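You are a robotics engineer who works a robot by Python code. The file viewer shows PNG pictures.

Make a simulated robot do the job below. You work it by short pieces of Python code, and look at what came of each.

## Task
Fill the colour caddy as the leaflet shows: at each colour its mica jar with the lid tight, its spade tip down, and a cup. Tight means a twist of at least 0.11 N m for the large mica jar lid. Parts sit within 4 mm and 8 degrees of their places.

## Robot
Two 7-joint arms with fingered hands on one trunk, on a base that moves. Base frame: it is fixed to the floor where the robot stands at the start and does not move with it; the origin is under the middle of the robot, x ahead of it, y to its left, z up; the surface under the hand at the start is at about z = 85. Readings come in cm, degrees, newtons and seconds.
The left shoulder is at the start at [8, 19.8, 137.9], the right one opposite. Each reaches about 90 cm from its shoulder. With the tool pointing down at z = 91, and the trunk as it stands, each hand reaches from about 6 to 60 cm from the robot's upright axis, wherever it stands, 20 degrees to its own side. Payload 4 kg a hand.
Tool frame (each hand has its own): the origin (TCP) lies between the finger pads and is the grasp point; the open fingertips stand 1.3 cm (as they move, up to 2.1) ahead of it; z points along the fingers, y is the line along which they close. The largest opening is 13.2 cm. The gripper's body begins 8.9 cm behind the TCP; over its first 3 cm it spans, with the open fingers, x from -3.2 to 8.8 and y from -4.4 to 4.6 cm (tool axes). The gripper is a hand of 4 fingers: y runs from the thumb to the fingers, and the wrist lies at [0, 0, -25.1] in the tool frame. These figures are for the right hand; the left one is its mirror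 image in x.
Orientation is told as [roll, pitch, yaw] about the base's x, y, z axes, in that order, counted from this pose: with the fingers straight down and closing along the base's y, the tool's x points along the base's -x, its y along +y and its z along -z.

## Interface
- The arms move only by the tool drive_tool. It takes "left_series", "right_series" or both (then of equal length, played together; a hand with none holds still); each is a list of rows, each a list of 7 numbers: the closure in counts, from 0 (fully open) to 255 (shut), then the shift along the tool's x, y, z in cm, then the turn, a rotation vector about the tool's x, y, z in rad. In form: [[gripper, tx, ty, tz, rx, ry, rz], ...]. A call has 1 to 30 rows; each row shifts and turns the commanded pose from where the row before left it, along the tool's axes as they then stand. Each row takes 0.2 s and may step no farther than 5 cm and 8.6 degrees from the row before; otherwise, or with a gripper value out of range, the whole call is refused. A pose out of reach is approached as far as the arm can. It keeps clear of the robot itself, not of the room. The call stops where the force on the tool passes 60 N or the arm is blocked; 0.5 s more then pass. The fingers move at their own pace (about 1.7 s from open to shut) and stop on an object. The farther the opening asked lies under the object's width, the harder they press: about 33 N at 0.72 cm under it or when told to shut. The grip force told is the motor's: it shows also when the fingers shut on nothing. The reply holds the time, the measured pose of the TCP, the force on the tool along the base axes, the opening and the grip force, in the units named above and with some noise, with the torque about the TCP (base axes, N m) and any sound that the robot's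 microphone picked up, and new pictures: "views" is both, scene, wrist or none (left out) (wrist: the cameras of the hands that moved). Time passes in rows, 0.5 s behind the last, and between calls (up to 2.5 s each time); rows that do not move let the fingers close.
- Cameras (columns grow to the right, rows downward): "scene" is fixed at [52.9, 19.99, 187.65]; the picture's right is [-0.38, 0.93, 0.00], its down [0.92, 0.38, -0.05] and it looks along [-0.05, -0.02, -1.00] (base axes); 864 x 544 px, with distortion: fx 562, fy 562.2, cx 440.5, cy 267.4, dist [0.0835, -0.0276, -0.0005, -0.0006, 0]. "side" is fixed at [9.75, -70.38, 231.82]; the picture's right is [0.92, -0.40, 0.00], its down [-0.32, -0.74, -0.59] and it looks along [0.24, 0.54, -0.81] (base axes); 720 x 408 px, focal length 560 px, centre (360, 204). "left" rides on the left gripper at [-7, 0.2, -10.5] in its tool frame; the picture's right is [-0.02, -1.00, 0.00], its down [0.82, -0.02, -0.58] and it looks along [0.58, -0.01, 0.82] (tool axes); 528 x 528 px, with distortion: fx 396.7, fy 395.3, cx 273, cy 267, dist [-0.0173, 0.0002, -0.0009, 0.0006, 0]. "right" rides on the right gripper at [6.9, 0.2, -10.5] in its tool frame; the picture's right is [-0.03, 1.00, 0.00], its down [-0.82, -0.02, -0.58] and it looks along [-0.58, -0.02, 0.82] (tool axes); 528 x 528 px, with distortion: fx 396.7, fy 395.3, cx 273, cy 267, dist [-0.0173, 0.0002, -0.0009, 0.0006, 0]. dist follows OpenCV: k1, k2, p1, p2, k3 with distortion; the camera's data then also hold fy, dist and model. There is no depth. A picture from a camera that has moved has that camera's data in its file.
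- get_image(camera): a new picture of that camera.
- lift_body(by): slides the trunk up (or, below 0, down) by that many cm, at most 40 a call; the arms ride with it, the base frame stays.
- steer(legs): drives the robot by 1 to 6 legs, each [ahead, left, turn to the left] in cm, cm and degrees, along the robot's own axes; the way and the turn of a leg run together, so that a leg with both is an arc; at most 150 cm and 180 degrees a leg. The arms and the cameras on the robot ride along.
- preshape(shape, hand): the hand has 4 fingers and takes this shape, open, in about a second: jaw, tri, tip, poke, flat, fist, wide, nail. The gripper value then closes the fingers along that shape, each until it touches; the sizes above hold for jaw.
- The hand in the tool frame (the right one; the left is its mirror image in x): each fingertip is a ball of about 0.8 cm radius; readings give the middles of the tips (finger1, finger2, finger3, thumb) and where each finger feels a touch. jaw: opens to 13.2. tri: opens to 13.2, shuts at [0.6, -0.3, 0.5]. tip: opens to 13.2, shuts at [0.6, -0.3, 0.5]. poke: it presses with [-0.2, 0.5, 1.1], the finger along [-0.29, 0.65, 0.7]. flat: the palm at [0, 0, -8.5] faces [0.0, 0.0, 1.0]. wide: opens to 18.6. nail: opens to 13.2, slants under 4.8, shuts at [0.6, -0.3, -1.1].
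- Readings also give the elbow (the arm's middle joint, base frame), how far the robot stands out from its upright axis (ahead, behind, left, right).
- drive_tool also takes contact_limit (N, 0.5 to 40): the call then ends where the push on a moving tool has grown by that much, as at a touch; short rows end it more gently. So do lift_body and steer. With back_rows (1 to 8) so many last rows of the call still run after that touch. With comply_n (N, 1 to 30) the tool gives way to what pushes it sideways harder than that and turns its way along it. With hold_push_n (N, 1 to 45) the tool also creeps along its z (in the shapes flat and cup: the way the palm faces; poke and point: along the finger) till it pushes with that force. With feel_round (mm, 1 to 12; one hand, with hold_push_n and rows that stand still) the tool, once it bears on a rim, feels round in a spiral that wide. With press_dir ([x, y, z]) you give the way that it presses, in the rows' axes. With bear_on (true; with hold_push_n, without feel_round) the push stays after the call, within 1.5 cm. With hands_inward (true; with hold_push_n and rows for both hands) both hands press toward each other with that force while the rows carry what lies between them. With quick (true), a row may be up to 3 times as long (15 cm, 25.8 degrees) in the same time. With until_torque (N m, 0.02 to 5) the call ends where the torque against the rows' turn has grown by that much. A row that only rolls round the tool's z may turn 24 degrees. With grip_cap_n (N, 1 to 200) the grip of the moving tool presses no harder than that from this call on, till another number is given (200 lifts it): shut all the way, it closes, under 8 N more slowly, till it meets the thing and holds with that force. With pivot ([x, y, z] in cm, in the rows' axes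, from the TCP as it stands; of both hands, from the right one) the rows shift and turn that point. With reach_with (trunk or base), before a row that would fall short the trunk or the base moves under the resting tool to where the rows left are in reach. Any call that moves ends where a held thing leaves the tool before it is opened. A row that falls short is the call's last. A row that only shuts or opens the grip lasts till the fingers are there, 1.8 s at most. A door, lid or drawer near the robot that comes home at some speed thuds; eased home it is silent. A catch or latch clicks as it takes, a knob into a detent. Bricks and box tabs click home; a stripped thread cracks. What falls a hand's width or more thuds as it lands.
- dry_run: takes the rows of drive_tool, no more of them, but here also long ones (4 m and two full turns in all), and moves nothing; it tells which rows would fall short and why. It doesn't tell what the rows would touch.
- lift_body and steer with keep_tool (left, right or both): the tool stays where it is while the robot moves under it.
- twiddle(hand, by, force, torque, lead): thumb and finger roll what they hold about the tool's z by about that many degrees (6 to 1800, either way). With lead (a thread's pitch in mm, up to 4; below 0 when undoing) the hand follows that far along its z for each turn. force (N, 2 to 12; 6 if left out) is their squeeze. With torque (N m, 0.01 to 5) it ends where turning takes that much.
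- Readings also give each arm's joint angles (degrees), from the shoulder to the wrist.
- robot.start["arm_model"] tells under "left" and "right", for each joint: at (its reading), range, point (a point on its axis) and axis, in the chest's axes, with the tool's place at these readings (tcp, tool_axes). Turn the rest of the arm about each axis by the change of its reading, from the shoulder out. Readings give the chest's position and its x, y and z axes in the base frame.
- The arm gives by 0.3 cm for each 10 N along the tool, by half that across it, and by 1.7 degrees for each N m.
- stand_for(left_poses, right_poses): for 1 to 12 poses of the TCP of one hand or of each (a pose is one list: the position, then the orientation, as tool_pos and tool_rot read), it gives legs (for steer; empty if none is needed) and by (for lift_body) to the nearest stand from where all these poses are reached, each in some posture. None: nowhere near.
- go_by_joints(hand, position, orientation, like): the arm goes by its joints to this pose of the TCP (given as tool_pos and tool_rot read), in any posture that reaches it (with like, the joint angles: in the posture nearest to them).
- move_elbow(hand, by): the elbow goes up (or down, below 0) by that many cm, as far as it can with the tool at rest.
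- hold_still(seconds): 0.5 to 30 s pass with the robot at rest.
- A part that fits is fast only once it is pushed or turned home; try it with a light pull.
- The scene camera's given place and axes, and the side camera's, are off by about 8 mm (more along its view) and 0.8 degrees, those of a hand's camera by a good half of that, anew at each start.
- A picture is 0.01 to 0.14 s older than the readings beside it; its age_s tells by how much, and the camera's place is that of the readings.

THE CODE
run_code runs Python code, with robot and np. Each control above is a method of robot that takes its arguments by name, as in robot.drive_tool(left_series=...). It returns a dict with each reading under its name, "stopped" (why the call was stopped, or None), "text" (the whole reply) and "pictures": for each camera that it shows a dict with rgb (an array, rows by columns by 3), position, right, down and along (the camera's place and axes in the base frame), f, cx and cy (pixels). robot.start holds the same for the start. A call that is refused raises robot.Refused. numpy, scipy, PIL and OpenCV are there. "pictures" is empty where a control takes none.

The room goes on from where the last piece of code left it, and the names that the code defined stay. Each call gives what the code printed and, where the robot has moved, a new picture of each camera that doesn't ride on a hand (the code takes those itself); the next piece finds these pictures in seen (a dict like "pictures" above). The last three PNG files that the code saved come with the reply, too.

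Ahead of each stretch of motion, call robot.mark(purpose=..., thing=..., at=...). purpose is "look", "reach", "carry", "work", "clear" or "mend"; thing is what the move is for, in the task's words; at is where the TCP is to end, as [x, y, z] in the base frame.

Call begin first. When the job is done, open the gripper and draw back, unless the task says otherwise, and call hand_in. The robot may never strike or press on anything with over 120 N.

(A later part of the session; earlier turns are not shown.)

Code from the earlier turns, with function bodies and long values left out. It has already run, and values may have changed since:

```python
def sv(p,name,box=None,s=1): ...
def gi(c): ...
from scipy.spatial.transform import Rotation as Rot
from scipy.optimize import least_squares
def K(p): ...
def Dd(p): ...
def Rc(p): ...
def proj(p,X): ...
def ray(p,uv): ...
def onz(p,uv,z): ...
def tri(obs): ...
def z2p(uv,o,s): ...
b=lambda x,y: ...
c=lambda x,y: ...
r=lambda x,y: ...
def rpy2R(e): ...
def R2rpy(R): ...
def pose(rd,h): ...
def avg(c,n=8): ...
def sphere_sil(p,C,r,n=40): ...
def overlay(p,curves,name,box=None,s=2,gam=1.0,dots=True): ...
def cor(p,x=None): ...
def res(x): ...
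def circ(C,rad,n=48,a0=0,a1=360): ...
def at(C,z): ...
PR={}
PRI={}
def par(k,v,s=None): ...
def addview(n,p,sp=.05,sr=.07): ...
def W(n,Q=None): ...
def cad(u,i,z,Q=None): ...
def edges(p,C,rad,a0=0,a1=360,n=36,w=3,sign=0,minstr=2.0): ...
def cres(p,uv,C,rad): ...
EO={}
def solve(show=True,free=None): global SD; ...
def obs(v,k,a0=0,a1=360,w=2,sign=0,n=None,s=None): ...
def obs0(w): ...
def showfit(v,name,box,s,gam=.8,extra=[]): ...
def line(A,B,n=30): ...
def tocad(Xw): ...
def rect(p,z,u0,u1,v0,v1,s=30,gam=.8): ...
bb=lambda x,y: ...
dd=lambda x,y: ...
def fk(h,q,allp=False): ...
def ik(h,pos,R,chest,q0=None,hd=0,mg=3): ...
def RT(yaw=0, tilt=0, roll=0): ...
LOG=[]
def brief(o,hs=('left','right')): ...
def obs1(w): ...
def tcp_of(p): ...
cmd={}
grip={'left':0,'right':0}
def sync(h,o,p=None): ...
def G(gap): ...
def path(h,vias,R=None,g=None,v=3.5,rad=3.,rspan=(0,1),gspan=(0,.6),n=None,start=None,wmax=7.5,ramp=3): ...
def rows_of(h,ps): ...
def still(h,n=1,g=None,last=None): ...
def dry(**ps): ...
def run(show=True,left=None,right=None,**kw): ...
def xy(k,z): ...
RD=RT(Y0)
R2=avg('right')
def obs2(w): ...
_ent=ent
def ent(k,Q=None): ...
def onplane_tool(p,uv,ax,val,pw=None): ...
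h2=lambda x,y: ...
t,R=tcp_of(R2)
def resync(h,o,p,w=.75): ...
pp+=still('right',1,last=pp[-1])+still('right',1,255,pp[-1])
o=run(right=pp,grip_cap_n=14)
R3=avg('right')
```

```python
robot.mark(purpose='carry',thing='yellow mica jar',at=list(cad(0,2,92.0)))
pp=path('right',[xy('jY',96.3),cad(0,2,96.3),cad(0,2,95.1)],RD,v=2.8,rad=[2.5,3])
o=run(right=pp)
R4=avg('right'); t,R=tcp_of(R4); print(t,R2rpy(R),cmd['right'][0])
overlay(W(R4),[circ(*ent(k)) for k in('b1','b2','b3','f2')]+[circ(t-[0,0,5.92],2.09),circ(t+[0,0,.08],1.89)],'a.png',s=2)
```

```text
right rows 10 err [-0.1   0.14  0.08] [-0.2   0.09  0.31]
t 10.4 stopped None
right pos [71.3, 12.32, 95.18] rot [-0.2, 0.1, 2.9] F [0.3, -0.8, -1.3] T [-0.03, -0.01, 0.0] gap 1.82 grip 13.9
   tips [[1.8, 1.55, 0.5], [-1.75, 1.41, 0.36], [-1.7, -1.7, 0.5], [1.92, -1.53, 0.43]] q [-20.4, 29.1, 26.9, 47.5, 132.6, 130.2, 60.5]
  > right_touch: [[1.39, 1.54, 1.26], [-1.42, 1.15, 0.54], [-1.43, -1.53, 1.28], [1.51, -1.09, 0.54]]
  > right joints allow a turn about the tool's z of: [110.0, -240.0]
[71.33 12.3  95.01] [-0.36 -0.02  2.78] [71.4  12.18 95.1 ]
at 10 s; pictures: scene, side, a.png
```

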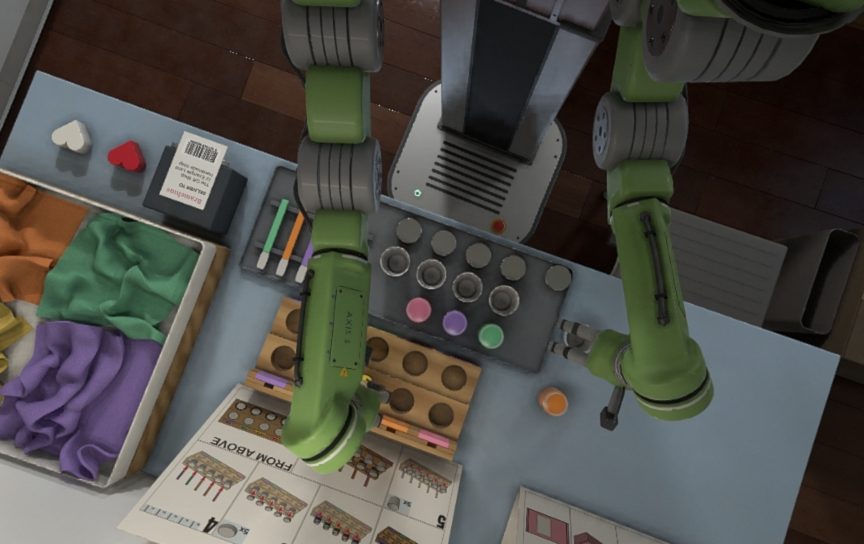

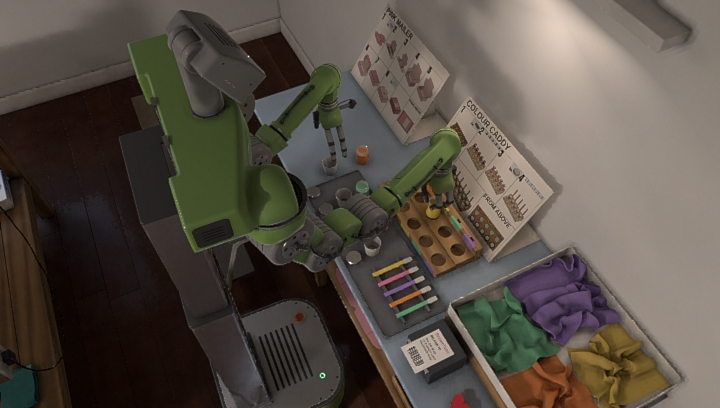

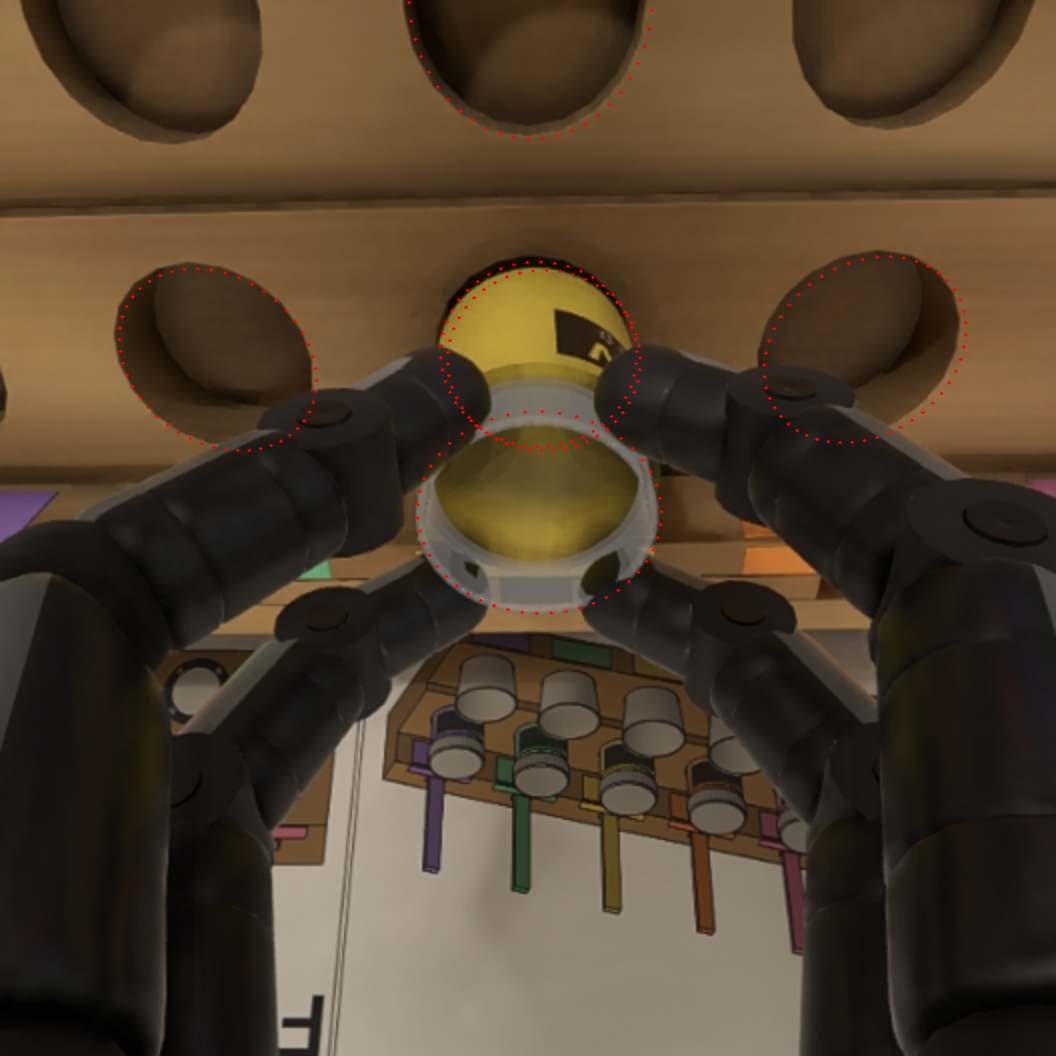

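```python
addview('R3',R3); addview('R4',R4)
def obs3(w):
    obs('R3','c0',-95,95,w=w,sign=-1); obs('R3','b1',w=w,sign=1); obs('R3','b2',w=w,sign=1); obs('R3','jPb',190,260,w=w,sign=-1)
    obs('R4','b1',60,300,w=w+1,sign=1); obs('R4','b3',60,300,w=w+1,sign=1); obs('R4','b2',150,210,w=w+1,sign=1,n=10)
    obs('R4','f2',-70,70,w=w+1,sign=1);obs('R4','f1',-100,10,w=w+1,sign=1);obs('R4','f3',-10,100,w=w+1,sign=1)
for w in(3,1.5):
    obs3(w); solve(w<2)
print({k:float(round(PR[k],2)) for k in PR if k[:3] in('R0_','R1_','R2_','R3_','R4_')})
def fitc(p,C,rad,arcs,sign=0,ws=(3,1.5),fitz=False,fitr=False):
    C=np.array(C,float)
    for w in ws:
        uv=np.vstack([edges(p,C,rad,a0,a1,max(8,int((a1-a0)/5)),w,sign) for a0,a1 in arcs])
        def f(x): return np.r_[cres(p,uv,C+[x[0],x[1],x[2]*fitz],rad+x[3]*fitr),x*.3]
        s_=least_squares(f,np.zeros(4),loss='cauchy',f_scale=.4); C=C+[s_.x[0],s_.x[1],s_.x[2]*fitz]; rad+=s_.x[3]*fitr
    return C,rad,uv,float(np.median(np.abs(s_.fun[:-4])))
p=W('R4'); t,R=tcp_of(R4)
Cj,_,uvj,e=fitc(p,t-[0,0,5.92],2.09,[(130,230)],-1,ws=(2,1.5)); print('jar bottom',Cj,e,'hole',ent('b2')[0])
Cn,_,uvn,e=fitc(p,t+[0,0,.08],1.89,[(-100,-60),(60,100),(-15,15)],0,ws=(2,1.5)); print('jar top',Cn,e)
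showfit('R4','a.png',(40,0,500,330),3,extra=[circ(Cj,2.09),uvj,circ(Cn,1.89),uvn,circ(*ent('b1b')),circ(*ent('f2b'))])
```

```text
cost 67.00897652516011 scene0=-0.14(0.29) scene1=0.04(0.33) scene2=0.88(0.15) scene3=0.66(0.20) scene4=-0.37(0.16) scene5=-0.14(0.09) side0=0.02(0.48) side1=0.23(0.46) side2=0.53(0.35) side3=0.13(0.15) side4=0.25(0.16) side5=-0.12(0.14) left0=0.05(0.09) left1=0.12(0.08) left2=0.46(0.08) left3=-0.01(0.22) left4=0.12(0.22) left5=0.11(0.16) right0=0.11(0.05) right1=-0.06(0.05) right2=0.13(0.06) right3=0.22(0.10) right4=0.03(0.08) right5=-0.24(0.08) cx=71.34(0.07) cy=12.14(0.06) cyaw=2.64(0.10) pitch=7.20(0.01) df=-6.60(0.02) ds=4.53(0.07) zf=87.78(0.07) zb=88.58(0.08) zs=91.59(0.19) rf=2.24(0.01) rb=2.18(0.01) zff=86.01(0.09) zt=85.60(0.08) zl=86.47(0.10) rl=2.23(0.01) zj=91.60(0.07) rn=1.90(0.02) rj=2.09(0.01) zc=90.45(0.08) rc=2.54(0.02) rcb=2.02(0.04) dtray=0.11(0.12) zsh=90.42(0.33) jYx=55.52(0.05) jYy=7.51(0.04) jOx=61.19(0.08) jOy=43.32(0.08) jGx=54.91(0.06) jGy=29.29(0.06) jPx=55.52(0.05) jPy=16.12(0.05) jVx=55.19(0.06) jVy=22.70(0.05) c0x=49.34(0.05) c0y=9.22(0.04) c1x=49.05(0.05) c1y=15.81(0.04) c2x=48.74(0.05) c2y=22.40(0.05) c3x=48.44(0.05) c3y=29.00(0.05) c4x=49.47(0.06) c4y=43.38(0.06) l0x=43.16(0.05) l0y=8.94(0.05) l1x=42.86(0.05) l1y=15.55(0.05) l2x=42.57(0.05) l2y=22.14(0.05) l3x=42.25(0.05) l3y=28.74(0.04) l4x=40.86(0.06) l4y=36.77(0.06) zbf=86.05(0.10) dcS=0.07(0.02) dlS=0.00(0.01) dbS=-0.02(0.01)
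{'R0_0': 0.0, 'R0_1': -0.02, 'R0_2': 0.02, 'R0_3': 0.02, 'R0_4': -0.0, 'R0_5': 0.0, 'R1_0': -0.01, 'R1_1': -0.04, 'R1_2': -0.02, 'R1_3': 0.01, 'R1_4': -0.0, 'R1_5': -0.03, 'R2_0': -0.04, 'R2_1': 0.01, 'R2_2': 0.05, 'R2_3': 0.01, 'R2_4': -0.05, 'R2_5': 0.04, 'R3_0': 0.01, 'R3_1': -0.01, 'R3_2': -0.01, 'R3_3': -0.0, 'R3_4': 0.02, 'R3_5': -0.03, 'R4_0': 0.05, 'R4_1': 0.06, 'R4_2': -0.02, 'R4_3': -0.03, 'R4_4': 0.03, 'R4_5': 0.01}
jar bottom [71.33 12.21 89.09] 0.1087396918712639 hole [71.34 12.14 88.58]
jar top [71.41 12.34 95.09] 0.17996806636886511
at 10 s; pictures: a.png
```

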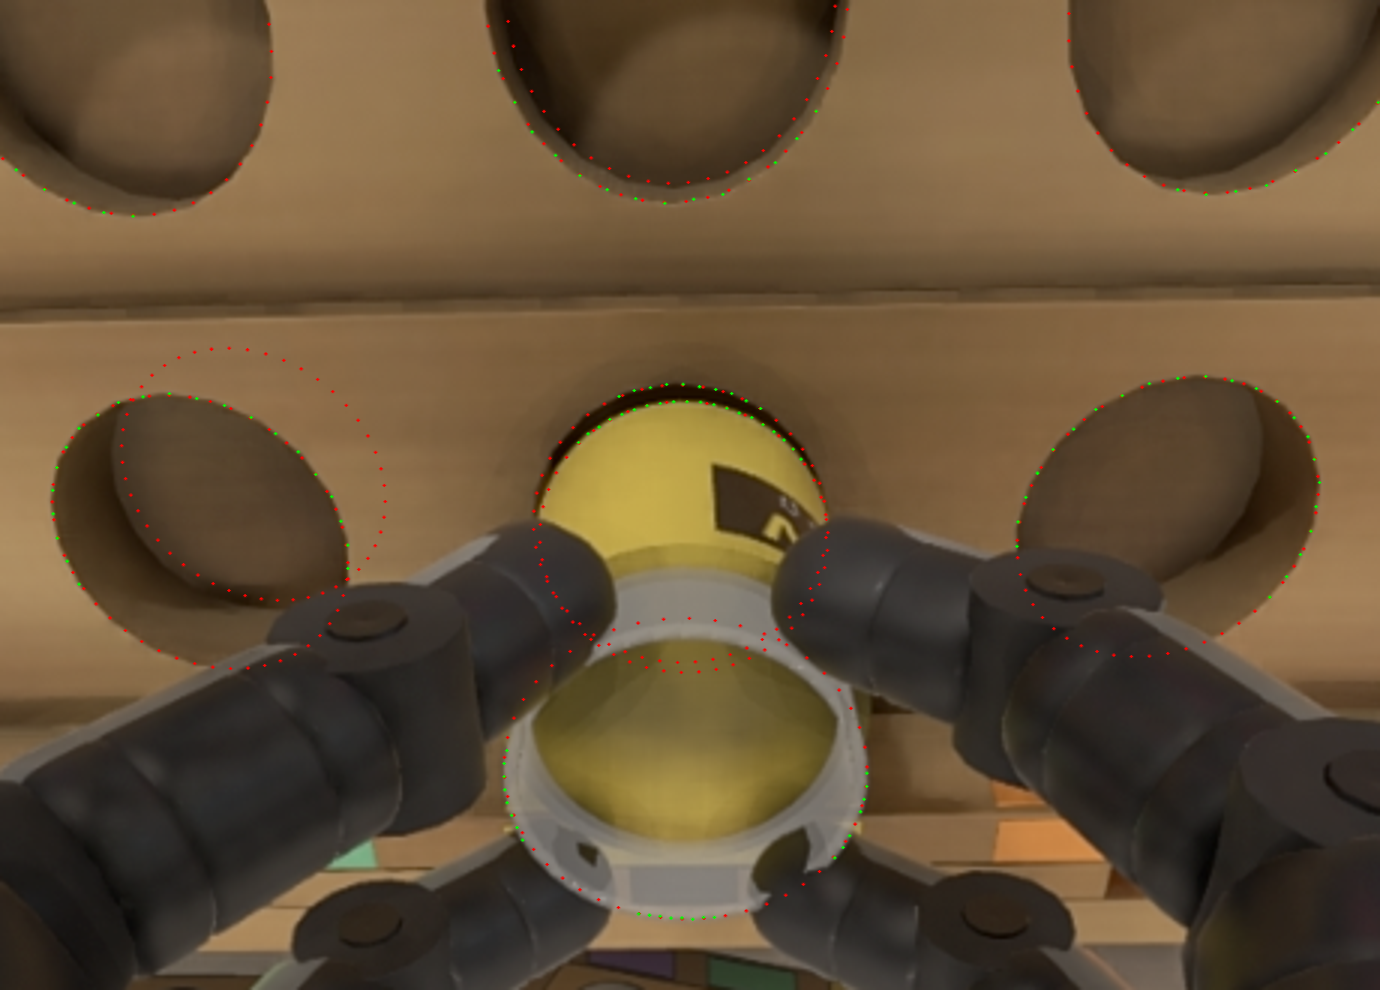

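```python
def down(h,dxy,steps,g=None,R=None):
    p,R0_=cmd[h]; p=p.copy(); out=[]
    for i,s in enumerate(steps):
        p=p+np.r_[np.array(dxy)*(i==0),-s]; out.append((grip[h] if g is None else g,p,R0_ if R is None else R))
    return out
def cam(h,n=6):
    p=avg(h,n); t,R=tcp_of(p); print(h,'cam tcp',t,R2rpy(R)); return p
c_before=cmd['right']
o=run(right=down('right',[0,-.08],[.15,.25,.25,.3,.5,.5,.5,.3,.15,.15,.12,.12,.12]),contact_limit=4)
R5=cam('right')
overlay(W(R5),[circ(*ent(k)) for k in('b1','b2','b3')]+[circ(cad(0,2,92.03),1.89)],'a.png',s=2)
```

```text
right rows 13 err [0.1  0.01 0.9 ] [-0.2  -0.01  0.31]
t 12.8 stopped stopped in row 10 (right hand): the force on the tool changed by as much as was asked; the commanded pose now lies on the row's line, as far along as the tool got
right pos [71.5, 12.11, 92.59] rot [-0.2, 0.0, 2.9] F [0.4, -0.3, -0.6] T [0.01, 0.0, 0.03] gap 1.82 grip 13.8
   tips [[1.8, 1.55, 0.5], [-1.75, 1.41, 0.36], [-1.7, -1.7, 0.5], [1.87, -1.39, 0.45]] q [-20.3, 29.9, 22.9, 47.4, 136.1, 124.6, 63.9]
  > right_touch: [[1.46, 1.43, 1.3], [-1.52, 1.08, 0.51], [-1.34, -1.73, 1.29], [1.51, -1.1, 0.54]]
  > right joints allow a turn about the tool's z of: [110.0, -240.0]
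  > stopped in row 10 (right hand): the force on the tool changed by as much as was asked; the commanded pose now lies on the row's line, as far along as the tool got
right cam tcp [71.52 12.12 92.49] [-0.29 -0.13  2.82]
at 13 s; pictures: scene, side, a.png
```

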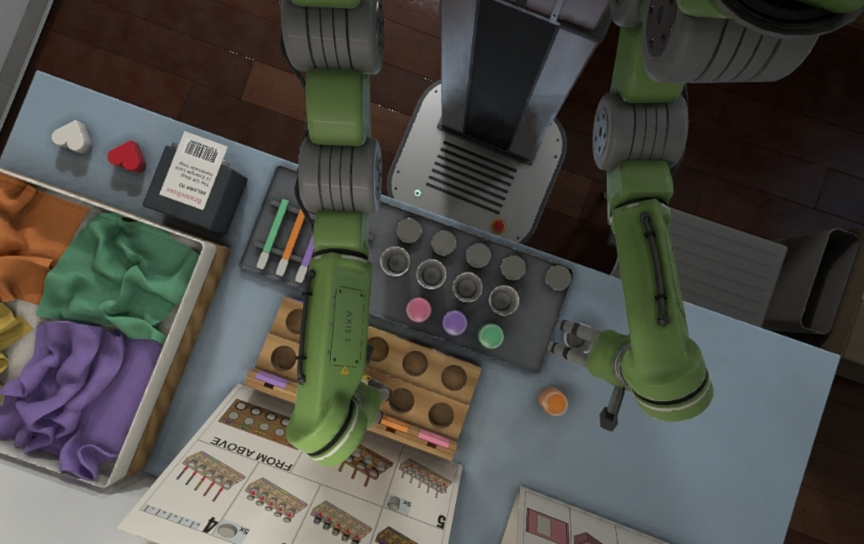

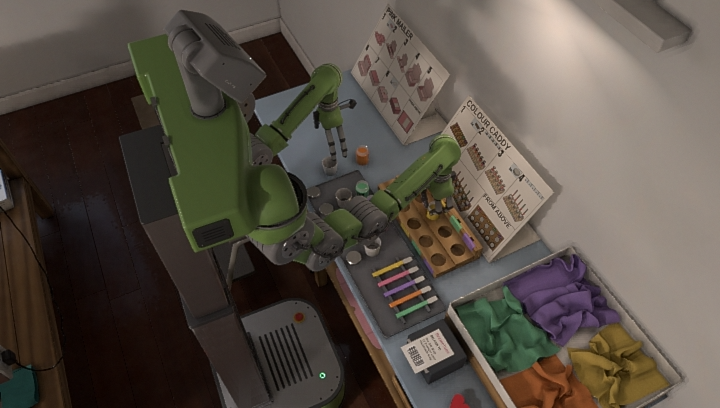

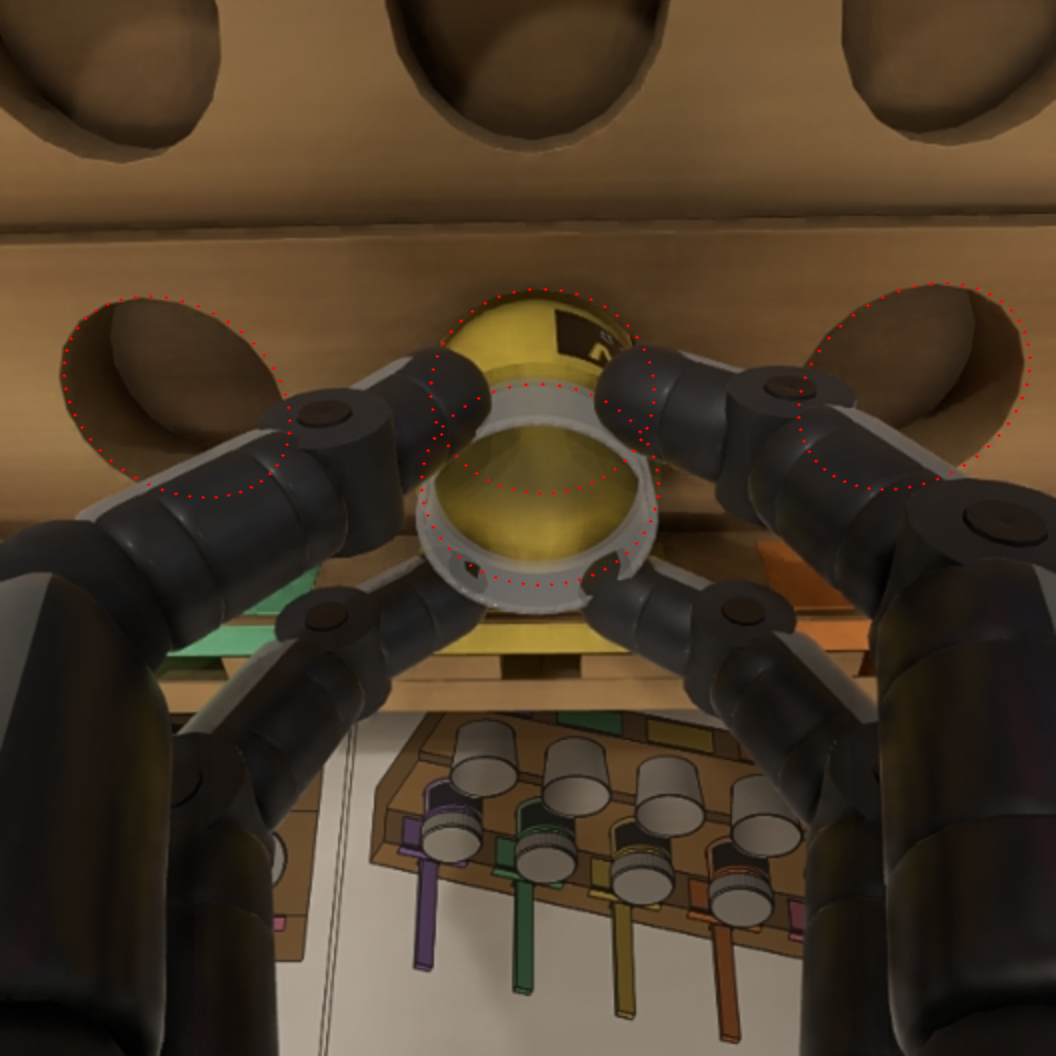

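```python
EO.pop(('R1','b2b')); PR['zbf']=86.5; PRI['zbf']=(86.5,.5)
addview('R5',R5,.07,.1)
for k in list(PRI):
    if k[0] in'LR' and k[2]=='_': PRI[k]=(0,.07 if int(k[3])<3 else .1)
def obs5(w):
    obs('R5','b1',100,300,w=w+1,sign=1); obs('R5','b3',60,260,w=w+1,sign=1)
    obs('R5','f2',-70,70,w=w+1,sign=1);obs('R5','f1',-100,10,w=w+1,sign=1);obs('R5','f3',-10,100,w=w+1,sign=1)
    obs('R4','b1b',-100,-20,w=w+1,sign=-1); obs('R4','b3b',20,100,w=w+1,sign=-1); obs('R5','b1b',-100,-40,w=w+1,sign=-1); obs('R5','b3b',40,100,w=w+1,sign=-1)
    obs('R2','b1b',-30,30,w=w+1,sign=-1)
for w in(3,1.5):
    obs5(w); solve(False)
print({k:float(round(PR[k],2)) for k in PR if k[:3] in('R3_','R4_','R5_') or k in('zbf','zb','zf','zff','cx','cy','cyaw')})
p=W('R5')
Cn,_,uvn,e=fitc(p,cad(0,2,92.55),1.89,[(-100,-60),(60,100),(-15,15),(165,195)],0,ws=(2,1.5),fitz=True); print('jar top',Cn,e,tocad(Cn))
showfit('R5','a.png',(10,100,520,400),2.7,extra=[circ(Cn,1.89),uvn]+[line(cad(u,1,91.3),cad(u,3,91.3),60) for u in(3.2,4.15,4.8,5.7)])
```

```text
{'cx': 71.37, 'cy': 12.12, 'cyaw': 2.62, 'zf': 87.78, 'zb': 88.59, 'zff': 86.02, 'zbf': 86.43, 'R3_0': -0.01, 'R3_1': -0.01, 'R3_2': -0.0, 'R3_3': 0.0, 'R3_4': 0.02, 'R3_5': -0.04, 'R4_0': 0.03, 'R4_1': 0.07, 'R4_2': -0.02, 'R4_3': -0.03, 'R4_4': 0.03, 'R4_5': 0.0, 'R5_0': 0.07, 'R5_1': -0.0, 'R5_2': -0.04, 'R5_3': 0.01, 'R5_4': 0.03, 'R5_5': 0.04}
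jar top [71.31 12.15 92.66] 0.10533304441893361 [[-0.06  0.04 92.66]]
at 13 s; pictures: a.png
```

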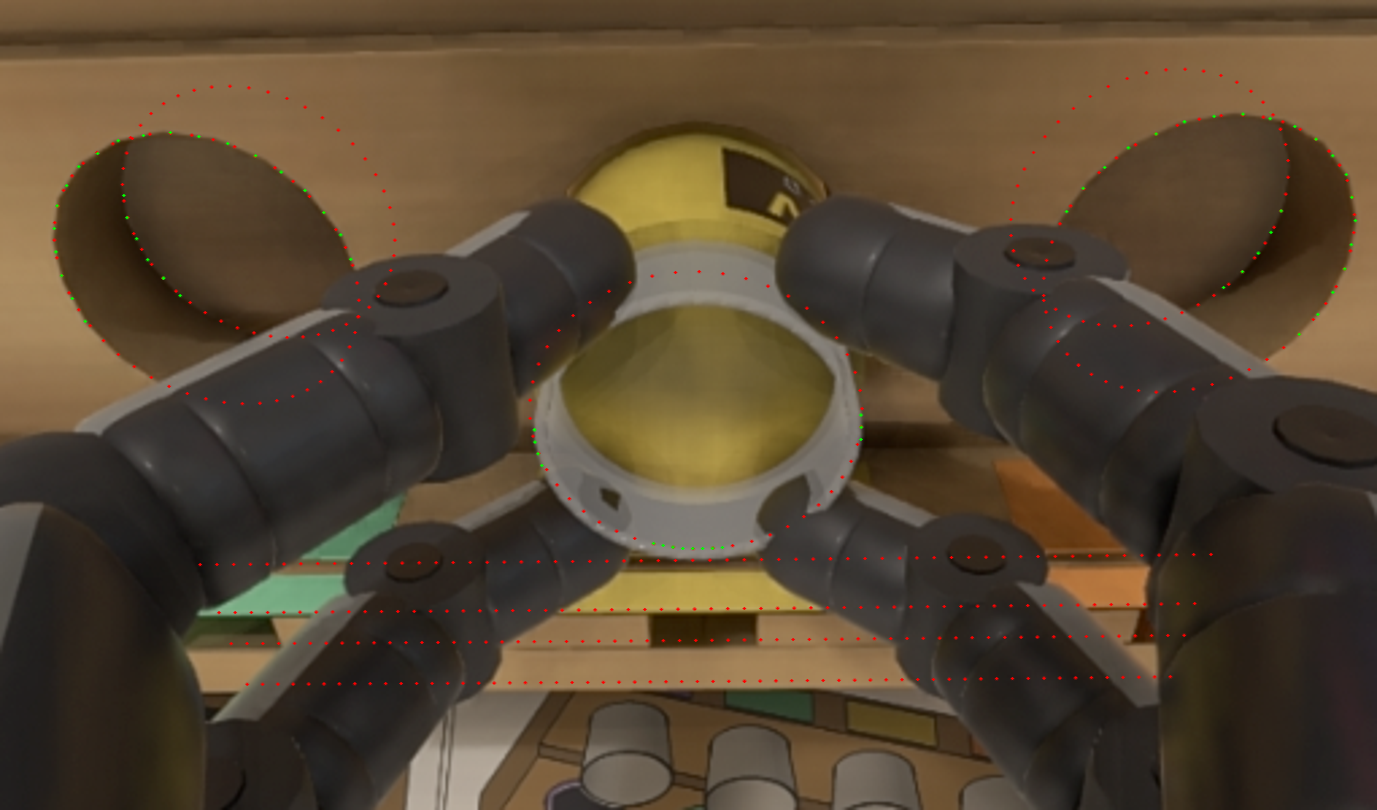

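```python
def run(show=True,left=None,right=None,**kw):
    ps={h:p for h,p in(('left',left),('right',right)) if p}
    N=max(len(p) for p in ps.values()); ps={h:p+[p[-1]]*(N-len(p)) for h,p in ps.items()}
    kw.setdefault('views','none')
    o=robot.drive_tool(**{h+'_series':rows_of(h,p) for h,p in ps.items()},**kw); LOG.append(o)
    for h,p in ps.items():
        c0=cmd[h]; g0=grip[h]; grip[h]=p[-1][0]; cmd[h]=p[-1][1:]
        t,R=pose(o,h)
        if o['stopped'] or 'hold_push_n' in kw:
            t2,R2=tcp_of(gi(h)); t=(t+t2)/2; R=Rot.from_matrix([R,R2]).mean().as_matrix()
            if 'hold_push_n' in kw: cmd[h]=(t,R)
            else:
                seq=[(g0,)+tuple(c0)]+p; best=None
                for a,b_ in zip(seq[:-1],seq[1:]):
                    rv=Rot.from_matrix(a[2].T@b_[2]).as_rotvec()
                    for s in np.linspace(0,1,21):
                        q=a[1]+s*(b_[1]-a[1]); S=a[2]@Rot.from_rotvec(rv*s).as_matrix()
                        d=np.linalg.norm(q-t)+5*Rot.from_matrix(S.T@R).magnitude()
                        if best is None or d<best[0]: best=(d,q,S,b_[0])
                cmd[h]=best[1:3]; grip[h]=best[3]
        if show: print(h,'rows',N,'err',t-cmd[h][0],np.degrees(Rot.from_matrix(R@cmd[h][1].T).as_rotvec()))
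    if show: brief(o,list(ps))
    return o
cmd['right']=(np.array([71.42,12.10,92.52]),RD)
def release(h,gap,thing,at_=None):
    robot.mark(purpose='clear',thing=thing,at=list(cmd[h][0] if at_ is None else at_))
    return run(False,**{h:still(h,1,G(gap))})
def up(h,z): return np.r_[cmd[h][0][:2],z]
def pick(h,P_,zt,thing,R=None,gap=4.2,cap=14,v=3.5,other=None,close=True):
    robot.mark(purpose='reach',thing=thing,at=list(P_))
    vias=([up(h,zt)] if cmd[h][0][2]<zt-.5 else [])+[np.r_[P_[:2],zt],P_]
    pp=path(h,vias,RD if R is None else R,G(gap),v=v,rad=2.0,rspan=(.15,.8),gspan=(.15,.6),ramp=4)
    if close: pp+=still(h,1,last=pp[-1])+still(h,1,255,pp[-1])
    return run(**{h:pp},**(other or {}),grip_cap_n=cap)
o=release('right',4.2,'yellow mica jar')
o=pick('right',xy('jV',91.5),96.0,'purple mica jar')
R6=cam('right')
overlay(W(R6),[circ(*ent(k)) for k in('jV','jVb','jP','jG','c2','b3')],'a.png',s=2)
```

```text
right rows 13 err [ 0.01  0.16 -0.01] [-0.1   0.1   0.31]
t 18.6 stopped None
right pos [55.22, 22.85, 91.49] rot [-0.1, 0.1, 2.9] F [0.4, 0.0, 0.0] T [0.02, 0.0, 0.01] gap 1.52 grip 13.9
   tips [[1.8, 1.74, 0.62], [-1.76, 1.74, 0.52], [-1.74, -1.69, 0.59], [1.84, -1.36, 0.44]] q [-39.9, 7.1, 33.0, 68.1, 127.0, 138.5, 74.3]
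  > left_mean force: [-0.12, -0.01, 0.04]
  > right_mean force: [-0.17, 0.06, 0.15]
  > right_touch: [[1.34, 1.51, 1.38], [-1.39, 1.44, 1.38], [-1.37, -1.5, 1.24], [1.48, -0.97, 0.48]]
  > right joints allow a turn about the tool's z of: [100.0, -260.0]
right cam tcp [55.26 22.72 91.48] [-0.03  0.02  2.79]
at 19 s; pictures: scene, side, a.png
```

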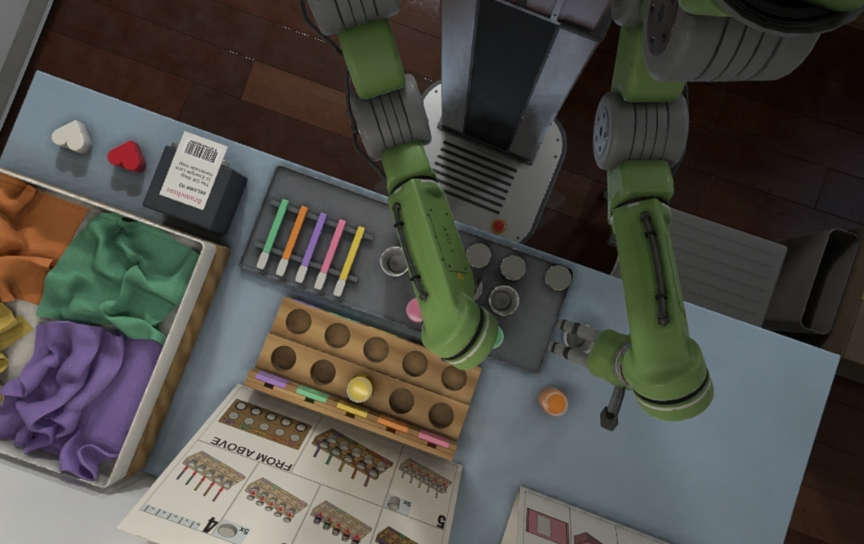

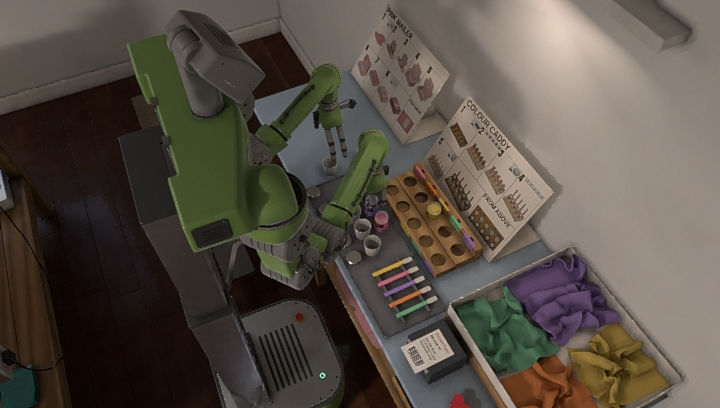

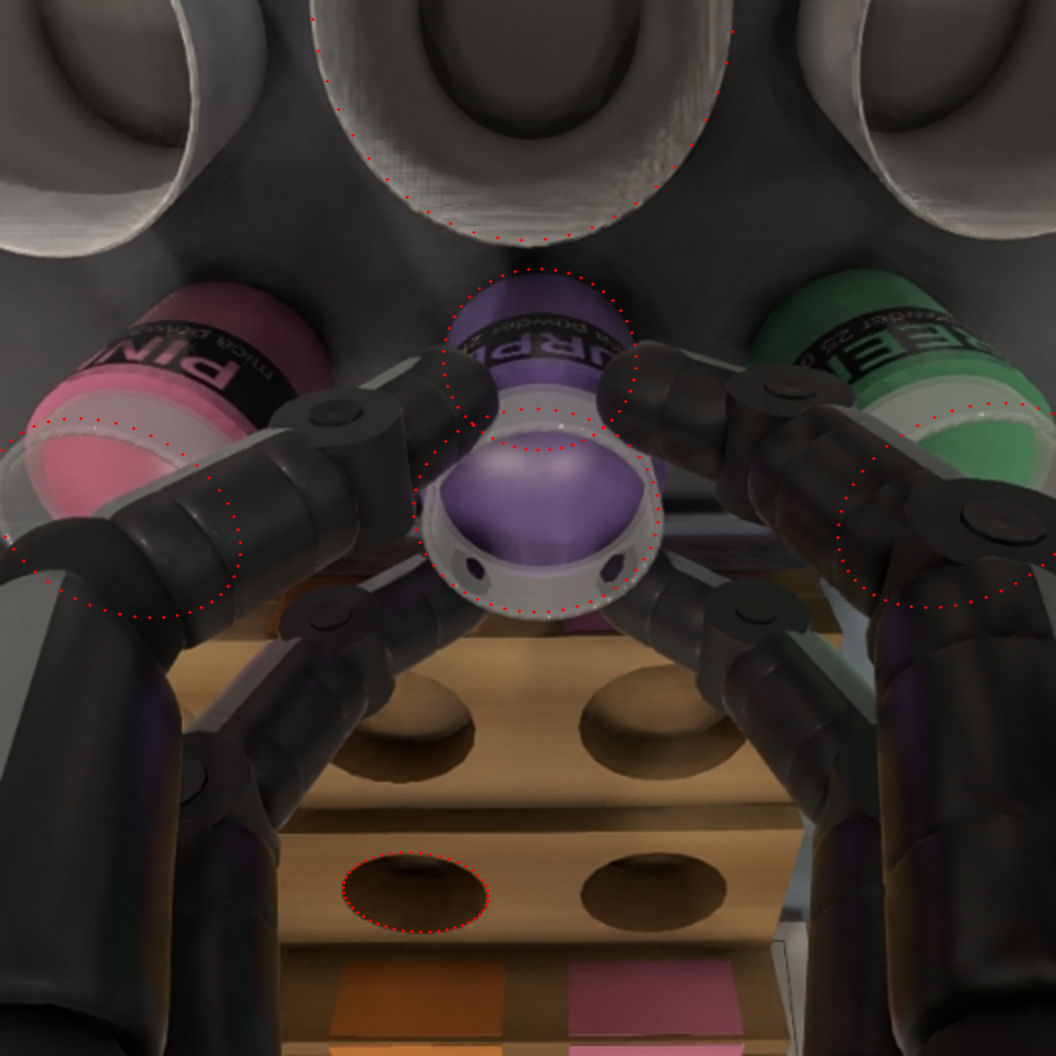

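```python
def carry(h,P_,zt,thing,zend,R=None,v=3.2,rad=(2.5,3),other=None):
    robot.mark(purpose='carry',thing=thing,at=[float(P_[0]),float(P_[1]),zend])
    pp=path(h,[up(h,zt),np.r_[P_[:2],zt],P_],RD if R is None else R,v=v,rad=list(rad),rspan=(.15,.85),ramp=4)
    return run(**{h:pp},**(other or {}))
def relfit(p0,items,ws=(4,1.5)):
    base=np.array([PR[f"{p0['cam']}{i}"] for i in range(6)]); x=np.zeros(6); sg=np.array([.08]*3+[.1]*3)
    for w in ws:
        q=cor(p0,base+x); E=[(edges(q,*(ent(k) if isinstance(k,str) else k),a0,a1,max(6,int((a1-a0)/8)),w,sn),(ent(k) if isinstance(k,str) else k)) for k,a0,a1,sn in items]
        E=[e for e in E if len(e[0])]
        def f(y):
            q=cor(p0,base+y); return np.concatenate([cres(q,uv,*c_) for uv,c_ in E]+[y/sg*.4])
        s_=least_squares(f,x,loss='cauchy',f_scale=.5); x=s_.x
    print('view shift',x,'med',round(float(np.median(np.abs(s_.fun[:-6]))),2),'n',len(s_.fun)-6)
    return cor(p0,base+x),[e[0] for e in E]
def jarcheck(h,i,free,hz=5.92,front=True,name='a.png'):
    p0=cam(h); t,R=tcp_of(p0); it=[]
    for j in free:
        if abs(j-i)==1: it.append((f'b{j}',)+(((100,280) if j<i else (80,260)) if front else ((-100,80) if j<i else (-80,100)))+(1,))
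    if front:
        it.append((f'f{i}',-70,70,1)); it.append((f'b{i}',150,210,1))
        if i>0: it.append((f'f{i-1}',-100,10,1))
        if i<4: it.append((f'f{i+1}',-10,100,1))
    else: it.append((f'b{i}',-30,30,1))
    p,E=relfit(p0,it)
    Cj,_,uvj,e=fitc(p,t-[0,0,hz],2.09,[(130,230) if front else (-50,50)],0,ws=(2,1.5)); d=ent(f'b{i}')[0]-Cj
    print('jar bottom',Cj,round(e,2),'to hole',d)
    overlay(p,[circ(*ent(k[0])) for k in it]+E+[circ(Cj,2.09),uvj],name,(20,0,520,340),2.5,.8)
    return d,p0
o=carry('right',cad(0,0,95.05),98.4,'purple mica jar',92.4)
d,R7=jarcheck('right',0,[1])
```

```text
right rows 15 err [0.03 0.21 0.05] [-0.11  0.19  0.31]
t 22.0 stopped None
right pos [72.05, -2.07, 95.1] rot [-0.1, 0.2, 2.9] F [0.2, 0.0, 0.0] T [-0.02, -0.03, 0.02] gap 1.52 grip 13.9
   tips [[1.8, 1.74, 0.62], [-1.76, 1.74, 0.52], [-1.74, -1.69, 0.59], [1.96, -1.3, 0.36]] q [-5.0, 21.3, 33.1, 52.0, 129.5, 135.1, 41.8]
  > right_touch: [[1.41, 1.51, 1.43], [-1.39, 1.5, 1.28], [-1.42, -1.56, 1.32], [1.59, -1.09, 0.69]]
  > right joints allow a turn about the tool's z of: [130.0, -230.0]
right cam tcp [72.02 -2.18 95.14] [-0.11  0.07  2.76]
view shift [-0.01  0.04  0.07 -0.03 -0.02 -0.02] med 0.15 n 58
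jar bottom [72.08 -2.29 89.22] 0.14 to hole [-0.06  0.01 -0.63]
at 22 s; pictures: scene, side, a.png
```

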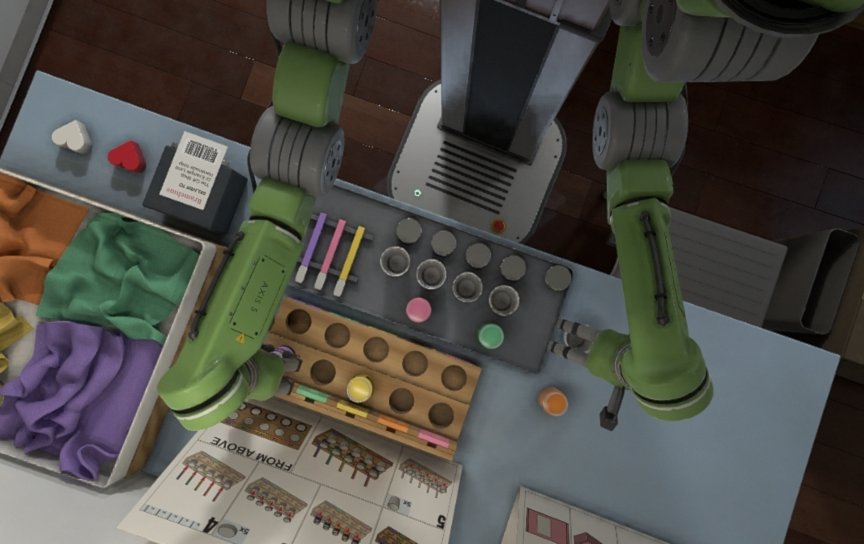

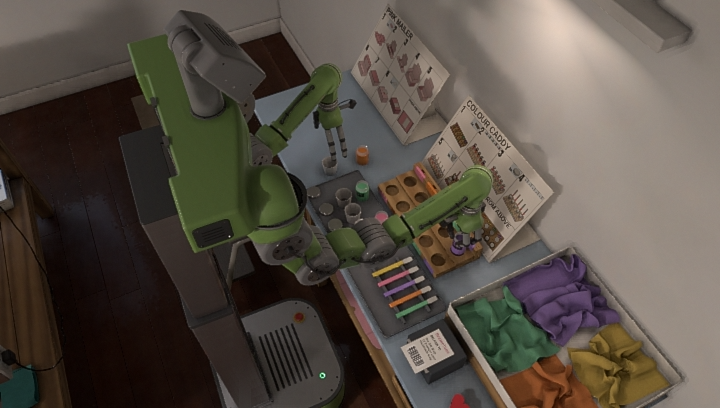

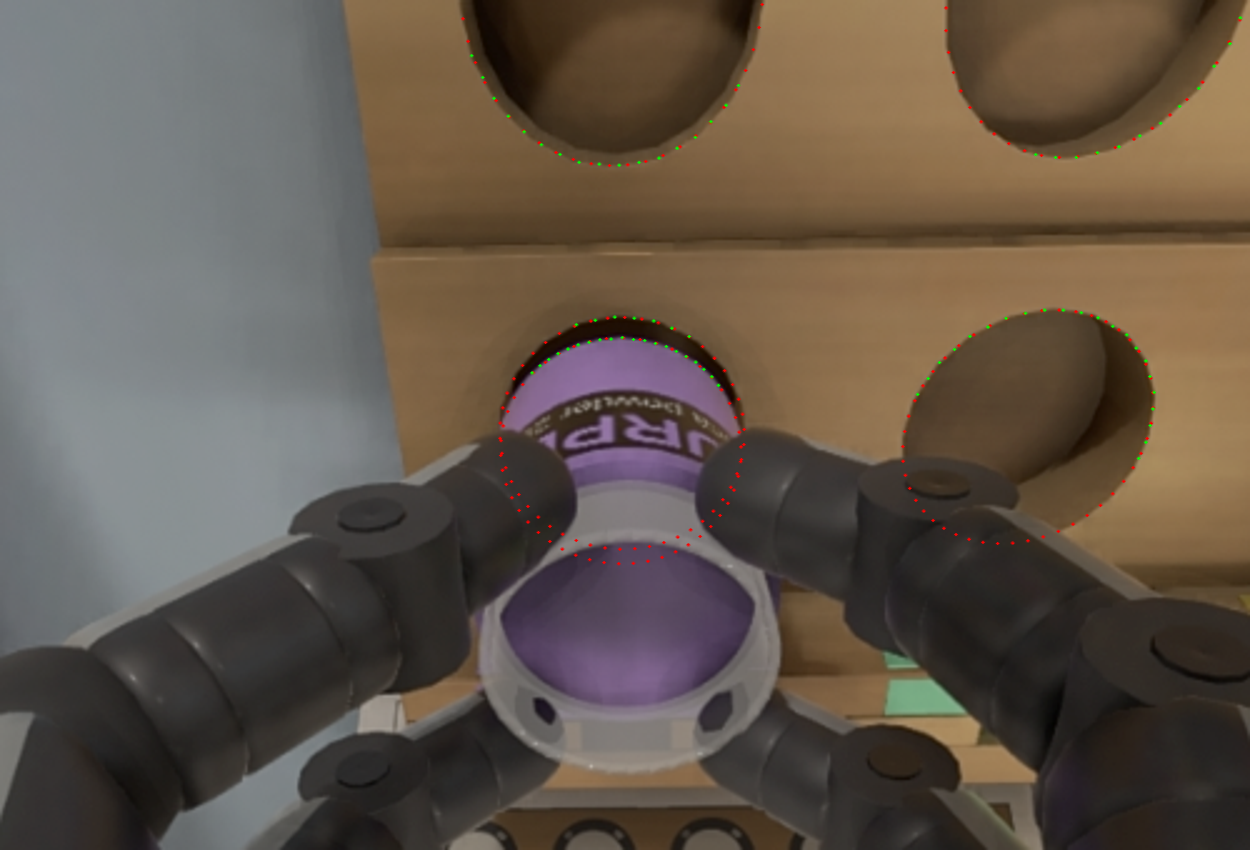

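```python
JS=[.15,.25,.3,.45,.5,.4,.25,.15,.12,.1,.1,.1,.1,.1]
o=run(right=down('right',d[:2],JS),contact_limit=4)
print('seat z',cmd['right'][0])
if o['stopped'] and cmd['right'][0][2]<92.7:
    o=release('right',4.2,'purple mica jar')
    o=pick('right',xy('jG',91.55),96.0,'green mica jar',v=4)
    R8=cam('right')
    overlay(W(R8),[circ(*ent(k)) for k in('jG','jGb','c3','b4')],'a.png',s=1.5)
```

```text
Traceback (most recent call last):
  File "code23", line 3, in <module>
    o=run(right=down('right',d[:2],JS),contact_limit=4)
  File "code21", line 11, in run
    t2,R2=tcp_of(gi(h)); t=(t+t2)/2; R=Rot.from_matrix([R,R2]).mean().as_matrix()
          ~~~~~~^^^^^^^
  File "code13", line 10, in tcp_of
    m,M=MOUNT[p['cam']]; R=Rc(p).T@M; return p['position']-R@m,R
              ~^^^^^^^
KeyError: 'cam'
at 25 s; pictures: scene, side
```

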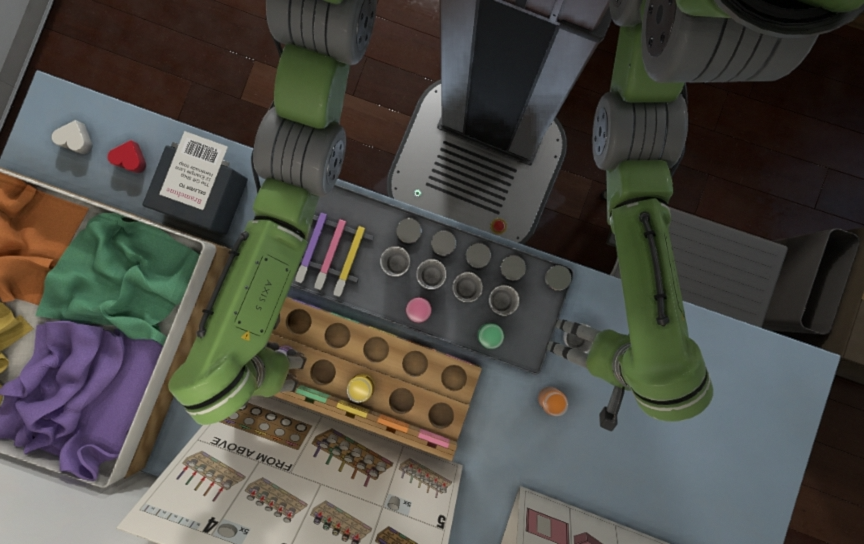

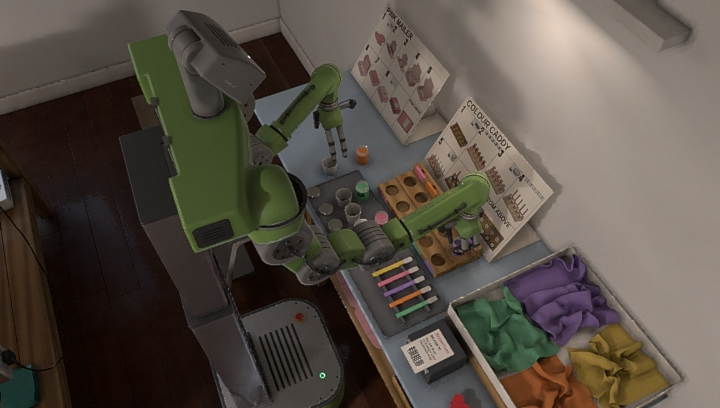

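```python
def gi(c):
    p=dict(robot.get_image(camera=c)['pictures'][c]); p['cam']=c; return p
o=LOG[-1]; brief(o,['right']); p=cam('right')
z=(o['right_tool_pos'][2]+tcp_of(p)[0][2])/2; cmd['right']=(up('right',z),RD); print(cmd['right'][0])
```

```text
t 24.9 stopped stopped in row 12 (right hand): the force on the tool changed by as much as was asked; the commanded pose now lies on the row's line, as far along as the tool got
right pos [72.08, -2.2, 92.56] rot [-0.1, 0.2, 2.9] F [0.2, -0.7, -0.6] T [-0.02, -0.01, -0.03] gap 1.52 grip 13.8
   tips [[1.8, 1.74, 0.62], [-1.76, 1.74, 0.52], [-1.74, -1.69, 0.59], [1.96, -1.3, 0.36]] q [-4.9, 21.8, 29.0, 52.5, 133.2, 129.6, 45.5]
  > right_touch: [[1.41, 1.51, 1.38], [-1.36, 1.45, 1.23], [-1.44, -1.5, 1.46], [1.57, -1.08, 0.68]]
  > right joints allow a turn about the tool's z of: [130.0, -230.0]
  > stopped in row 12 (right hand): the force on the tool changed by as much as was asked; the commanded pose now lies on the row's line, as far along as the tool got
right cam tcp [72.14 -2.28 92.48] [-0.13  0.17  2.79]
[71.96 -2.27 92.52]
at 25 s; pictures: none, as the robot has not moved
```

```python
o=release('right',4.2,'purple mica jar')
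o=pick('right',xy('jG',91.55),96.0,'green mica jar',v=4)
R8=cam('right')
overlay(W(R8),[circ(*ent(k)) for k in('jG','jGb','c3','b4')],'b.png',s=1.5)
if 1.2<o['right_finger_gap']<2.6 and o['right_finger_force']>6:
    o=carry('right',cad(0,1,95.05),99.3,'green mica jar',92.5,rad=(2.5,2.))
    d,R9=jarcheck('right',1,[])
```

```text
right rows 16 err [ 0.2   0.11 -0.09] [0.   0.   0.31]
t 31.4 stopped None
right pos [55.13, 29.4, 91.46] rot [0.0, 0.0, 2.9] F [0.7, 1.0, 1.7] T [0.08, -0.04, 0.03] gap 1.54 grip 12.3
   tips [[1.8, 1.78, 0.45], [-1.79, 1.81, 0.5], [-1.83, -1.61, 0.47], [1.9, -1.35, 0.5]] q [-45.9, 19.7, 22.4, 63.5, 130.5, 133.6, 83.7]
  > left_mean force: [0.08, 0.12, 0.02]
  > right_mean force: [0.04, 0.16, 0.3]
  > right_touch: [[1.43, 1.6, 1.31], [-1.41, 1.6, 1.24], [-1.35, -1.58, 1.31], [1.5, -0.91, 0.5]]
  > right joints allow a turn about the tool's z of: [90.0, -270.0]
right cam tcp [54.83 29.37 91.45] [-0.01  0.01  2.8 ]
right rows 16 err [-0.04 -0.05 -0.1 ] [-0.11  0.19  0.31]
t 35.1 stopped None
right pos [71.66, 4.87, 94.95] rot [-0.1, 0.2, 2.9] F [-0.3, -0.4, -1.8] T [0.03, 0.01, 0.03] gap 1.47 grip 14.2
   tips [[1.8, 1.78, 0.45], [-1.79, 1.81, 0.5], [-1.83, -1.61, 0.47], [1.87, -1.23, 0.46]] q [-12.7, 24.7, 27.4, 54.3, 129.3, 135.3, 49.3]
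  > right_touch: [[1.35, 1.47, 1.35], [-1.38, 1.58, 1.15], [-1.36, -1.51, 1.3], [1.51, -1.06, 0.85]]
  > right joints allow a turn about the tool's z of: [120.0, -230.0]
right cam tcp [71.69  4.96 94.8 ] [-0.12  0.15  2.89]
view shift [-0.05  0.04 -0.14  0.   -0.04  0.03] med 0.19 n 48
jar bottom [71.72  4.88 88.88] 0.15 to hole [-0.03  0.04 -0.29]
at 35 s; pictures: scene, side, b.png, a.png
```

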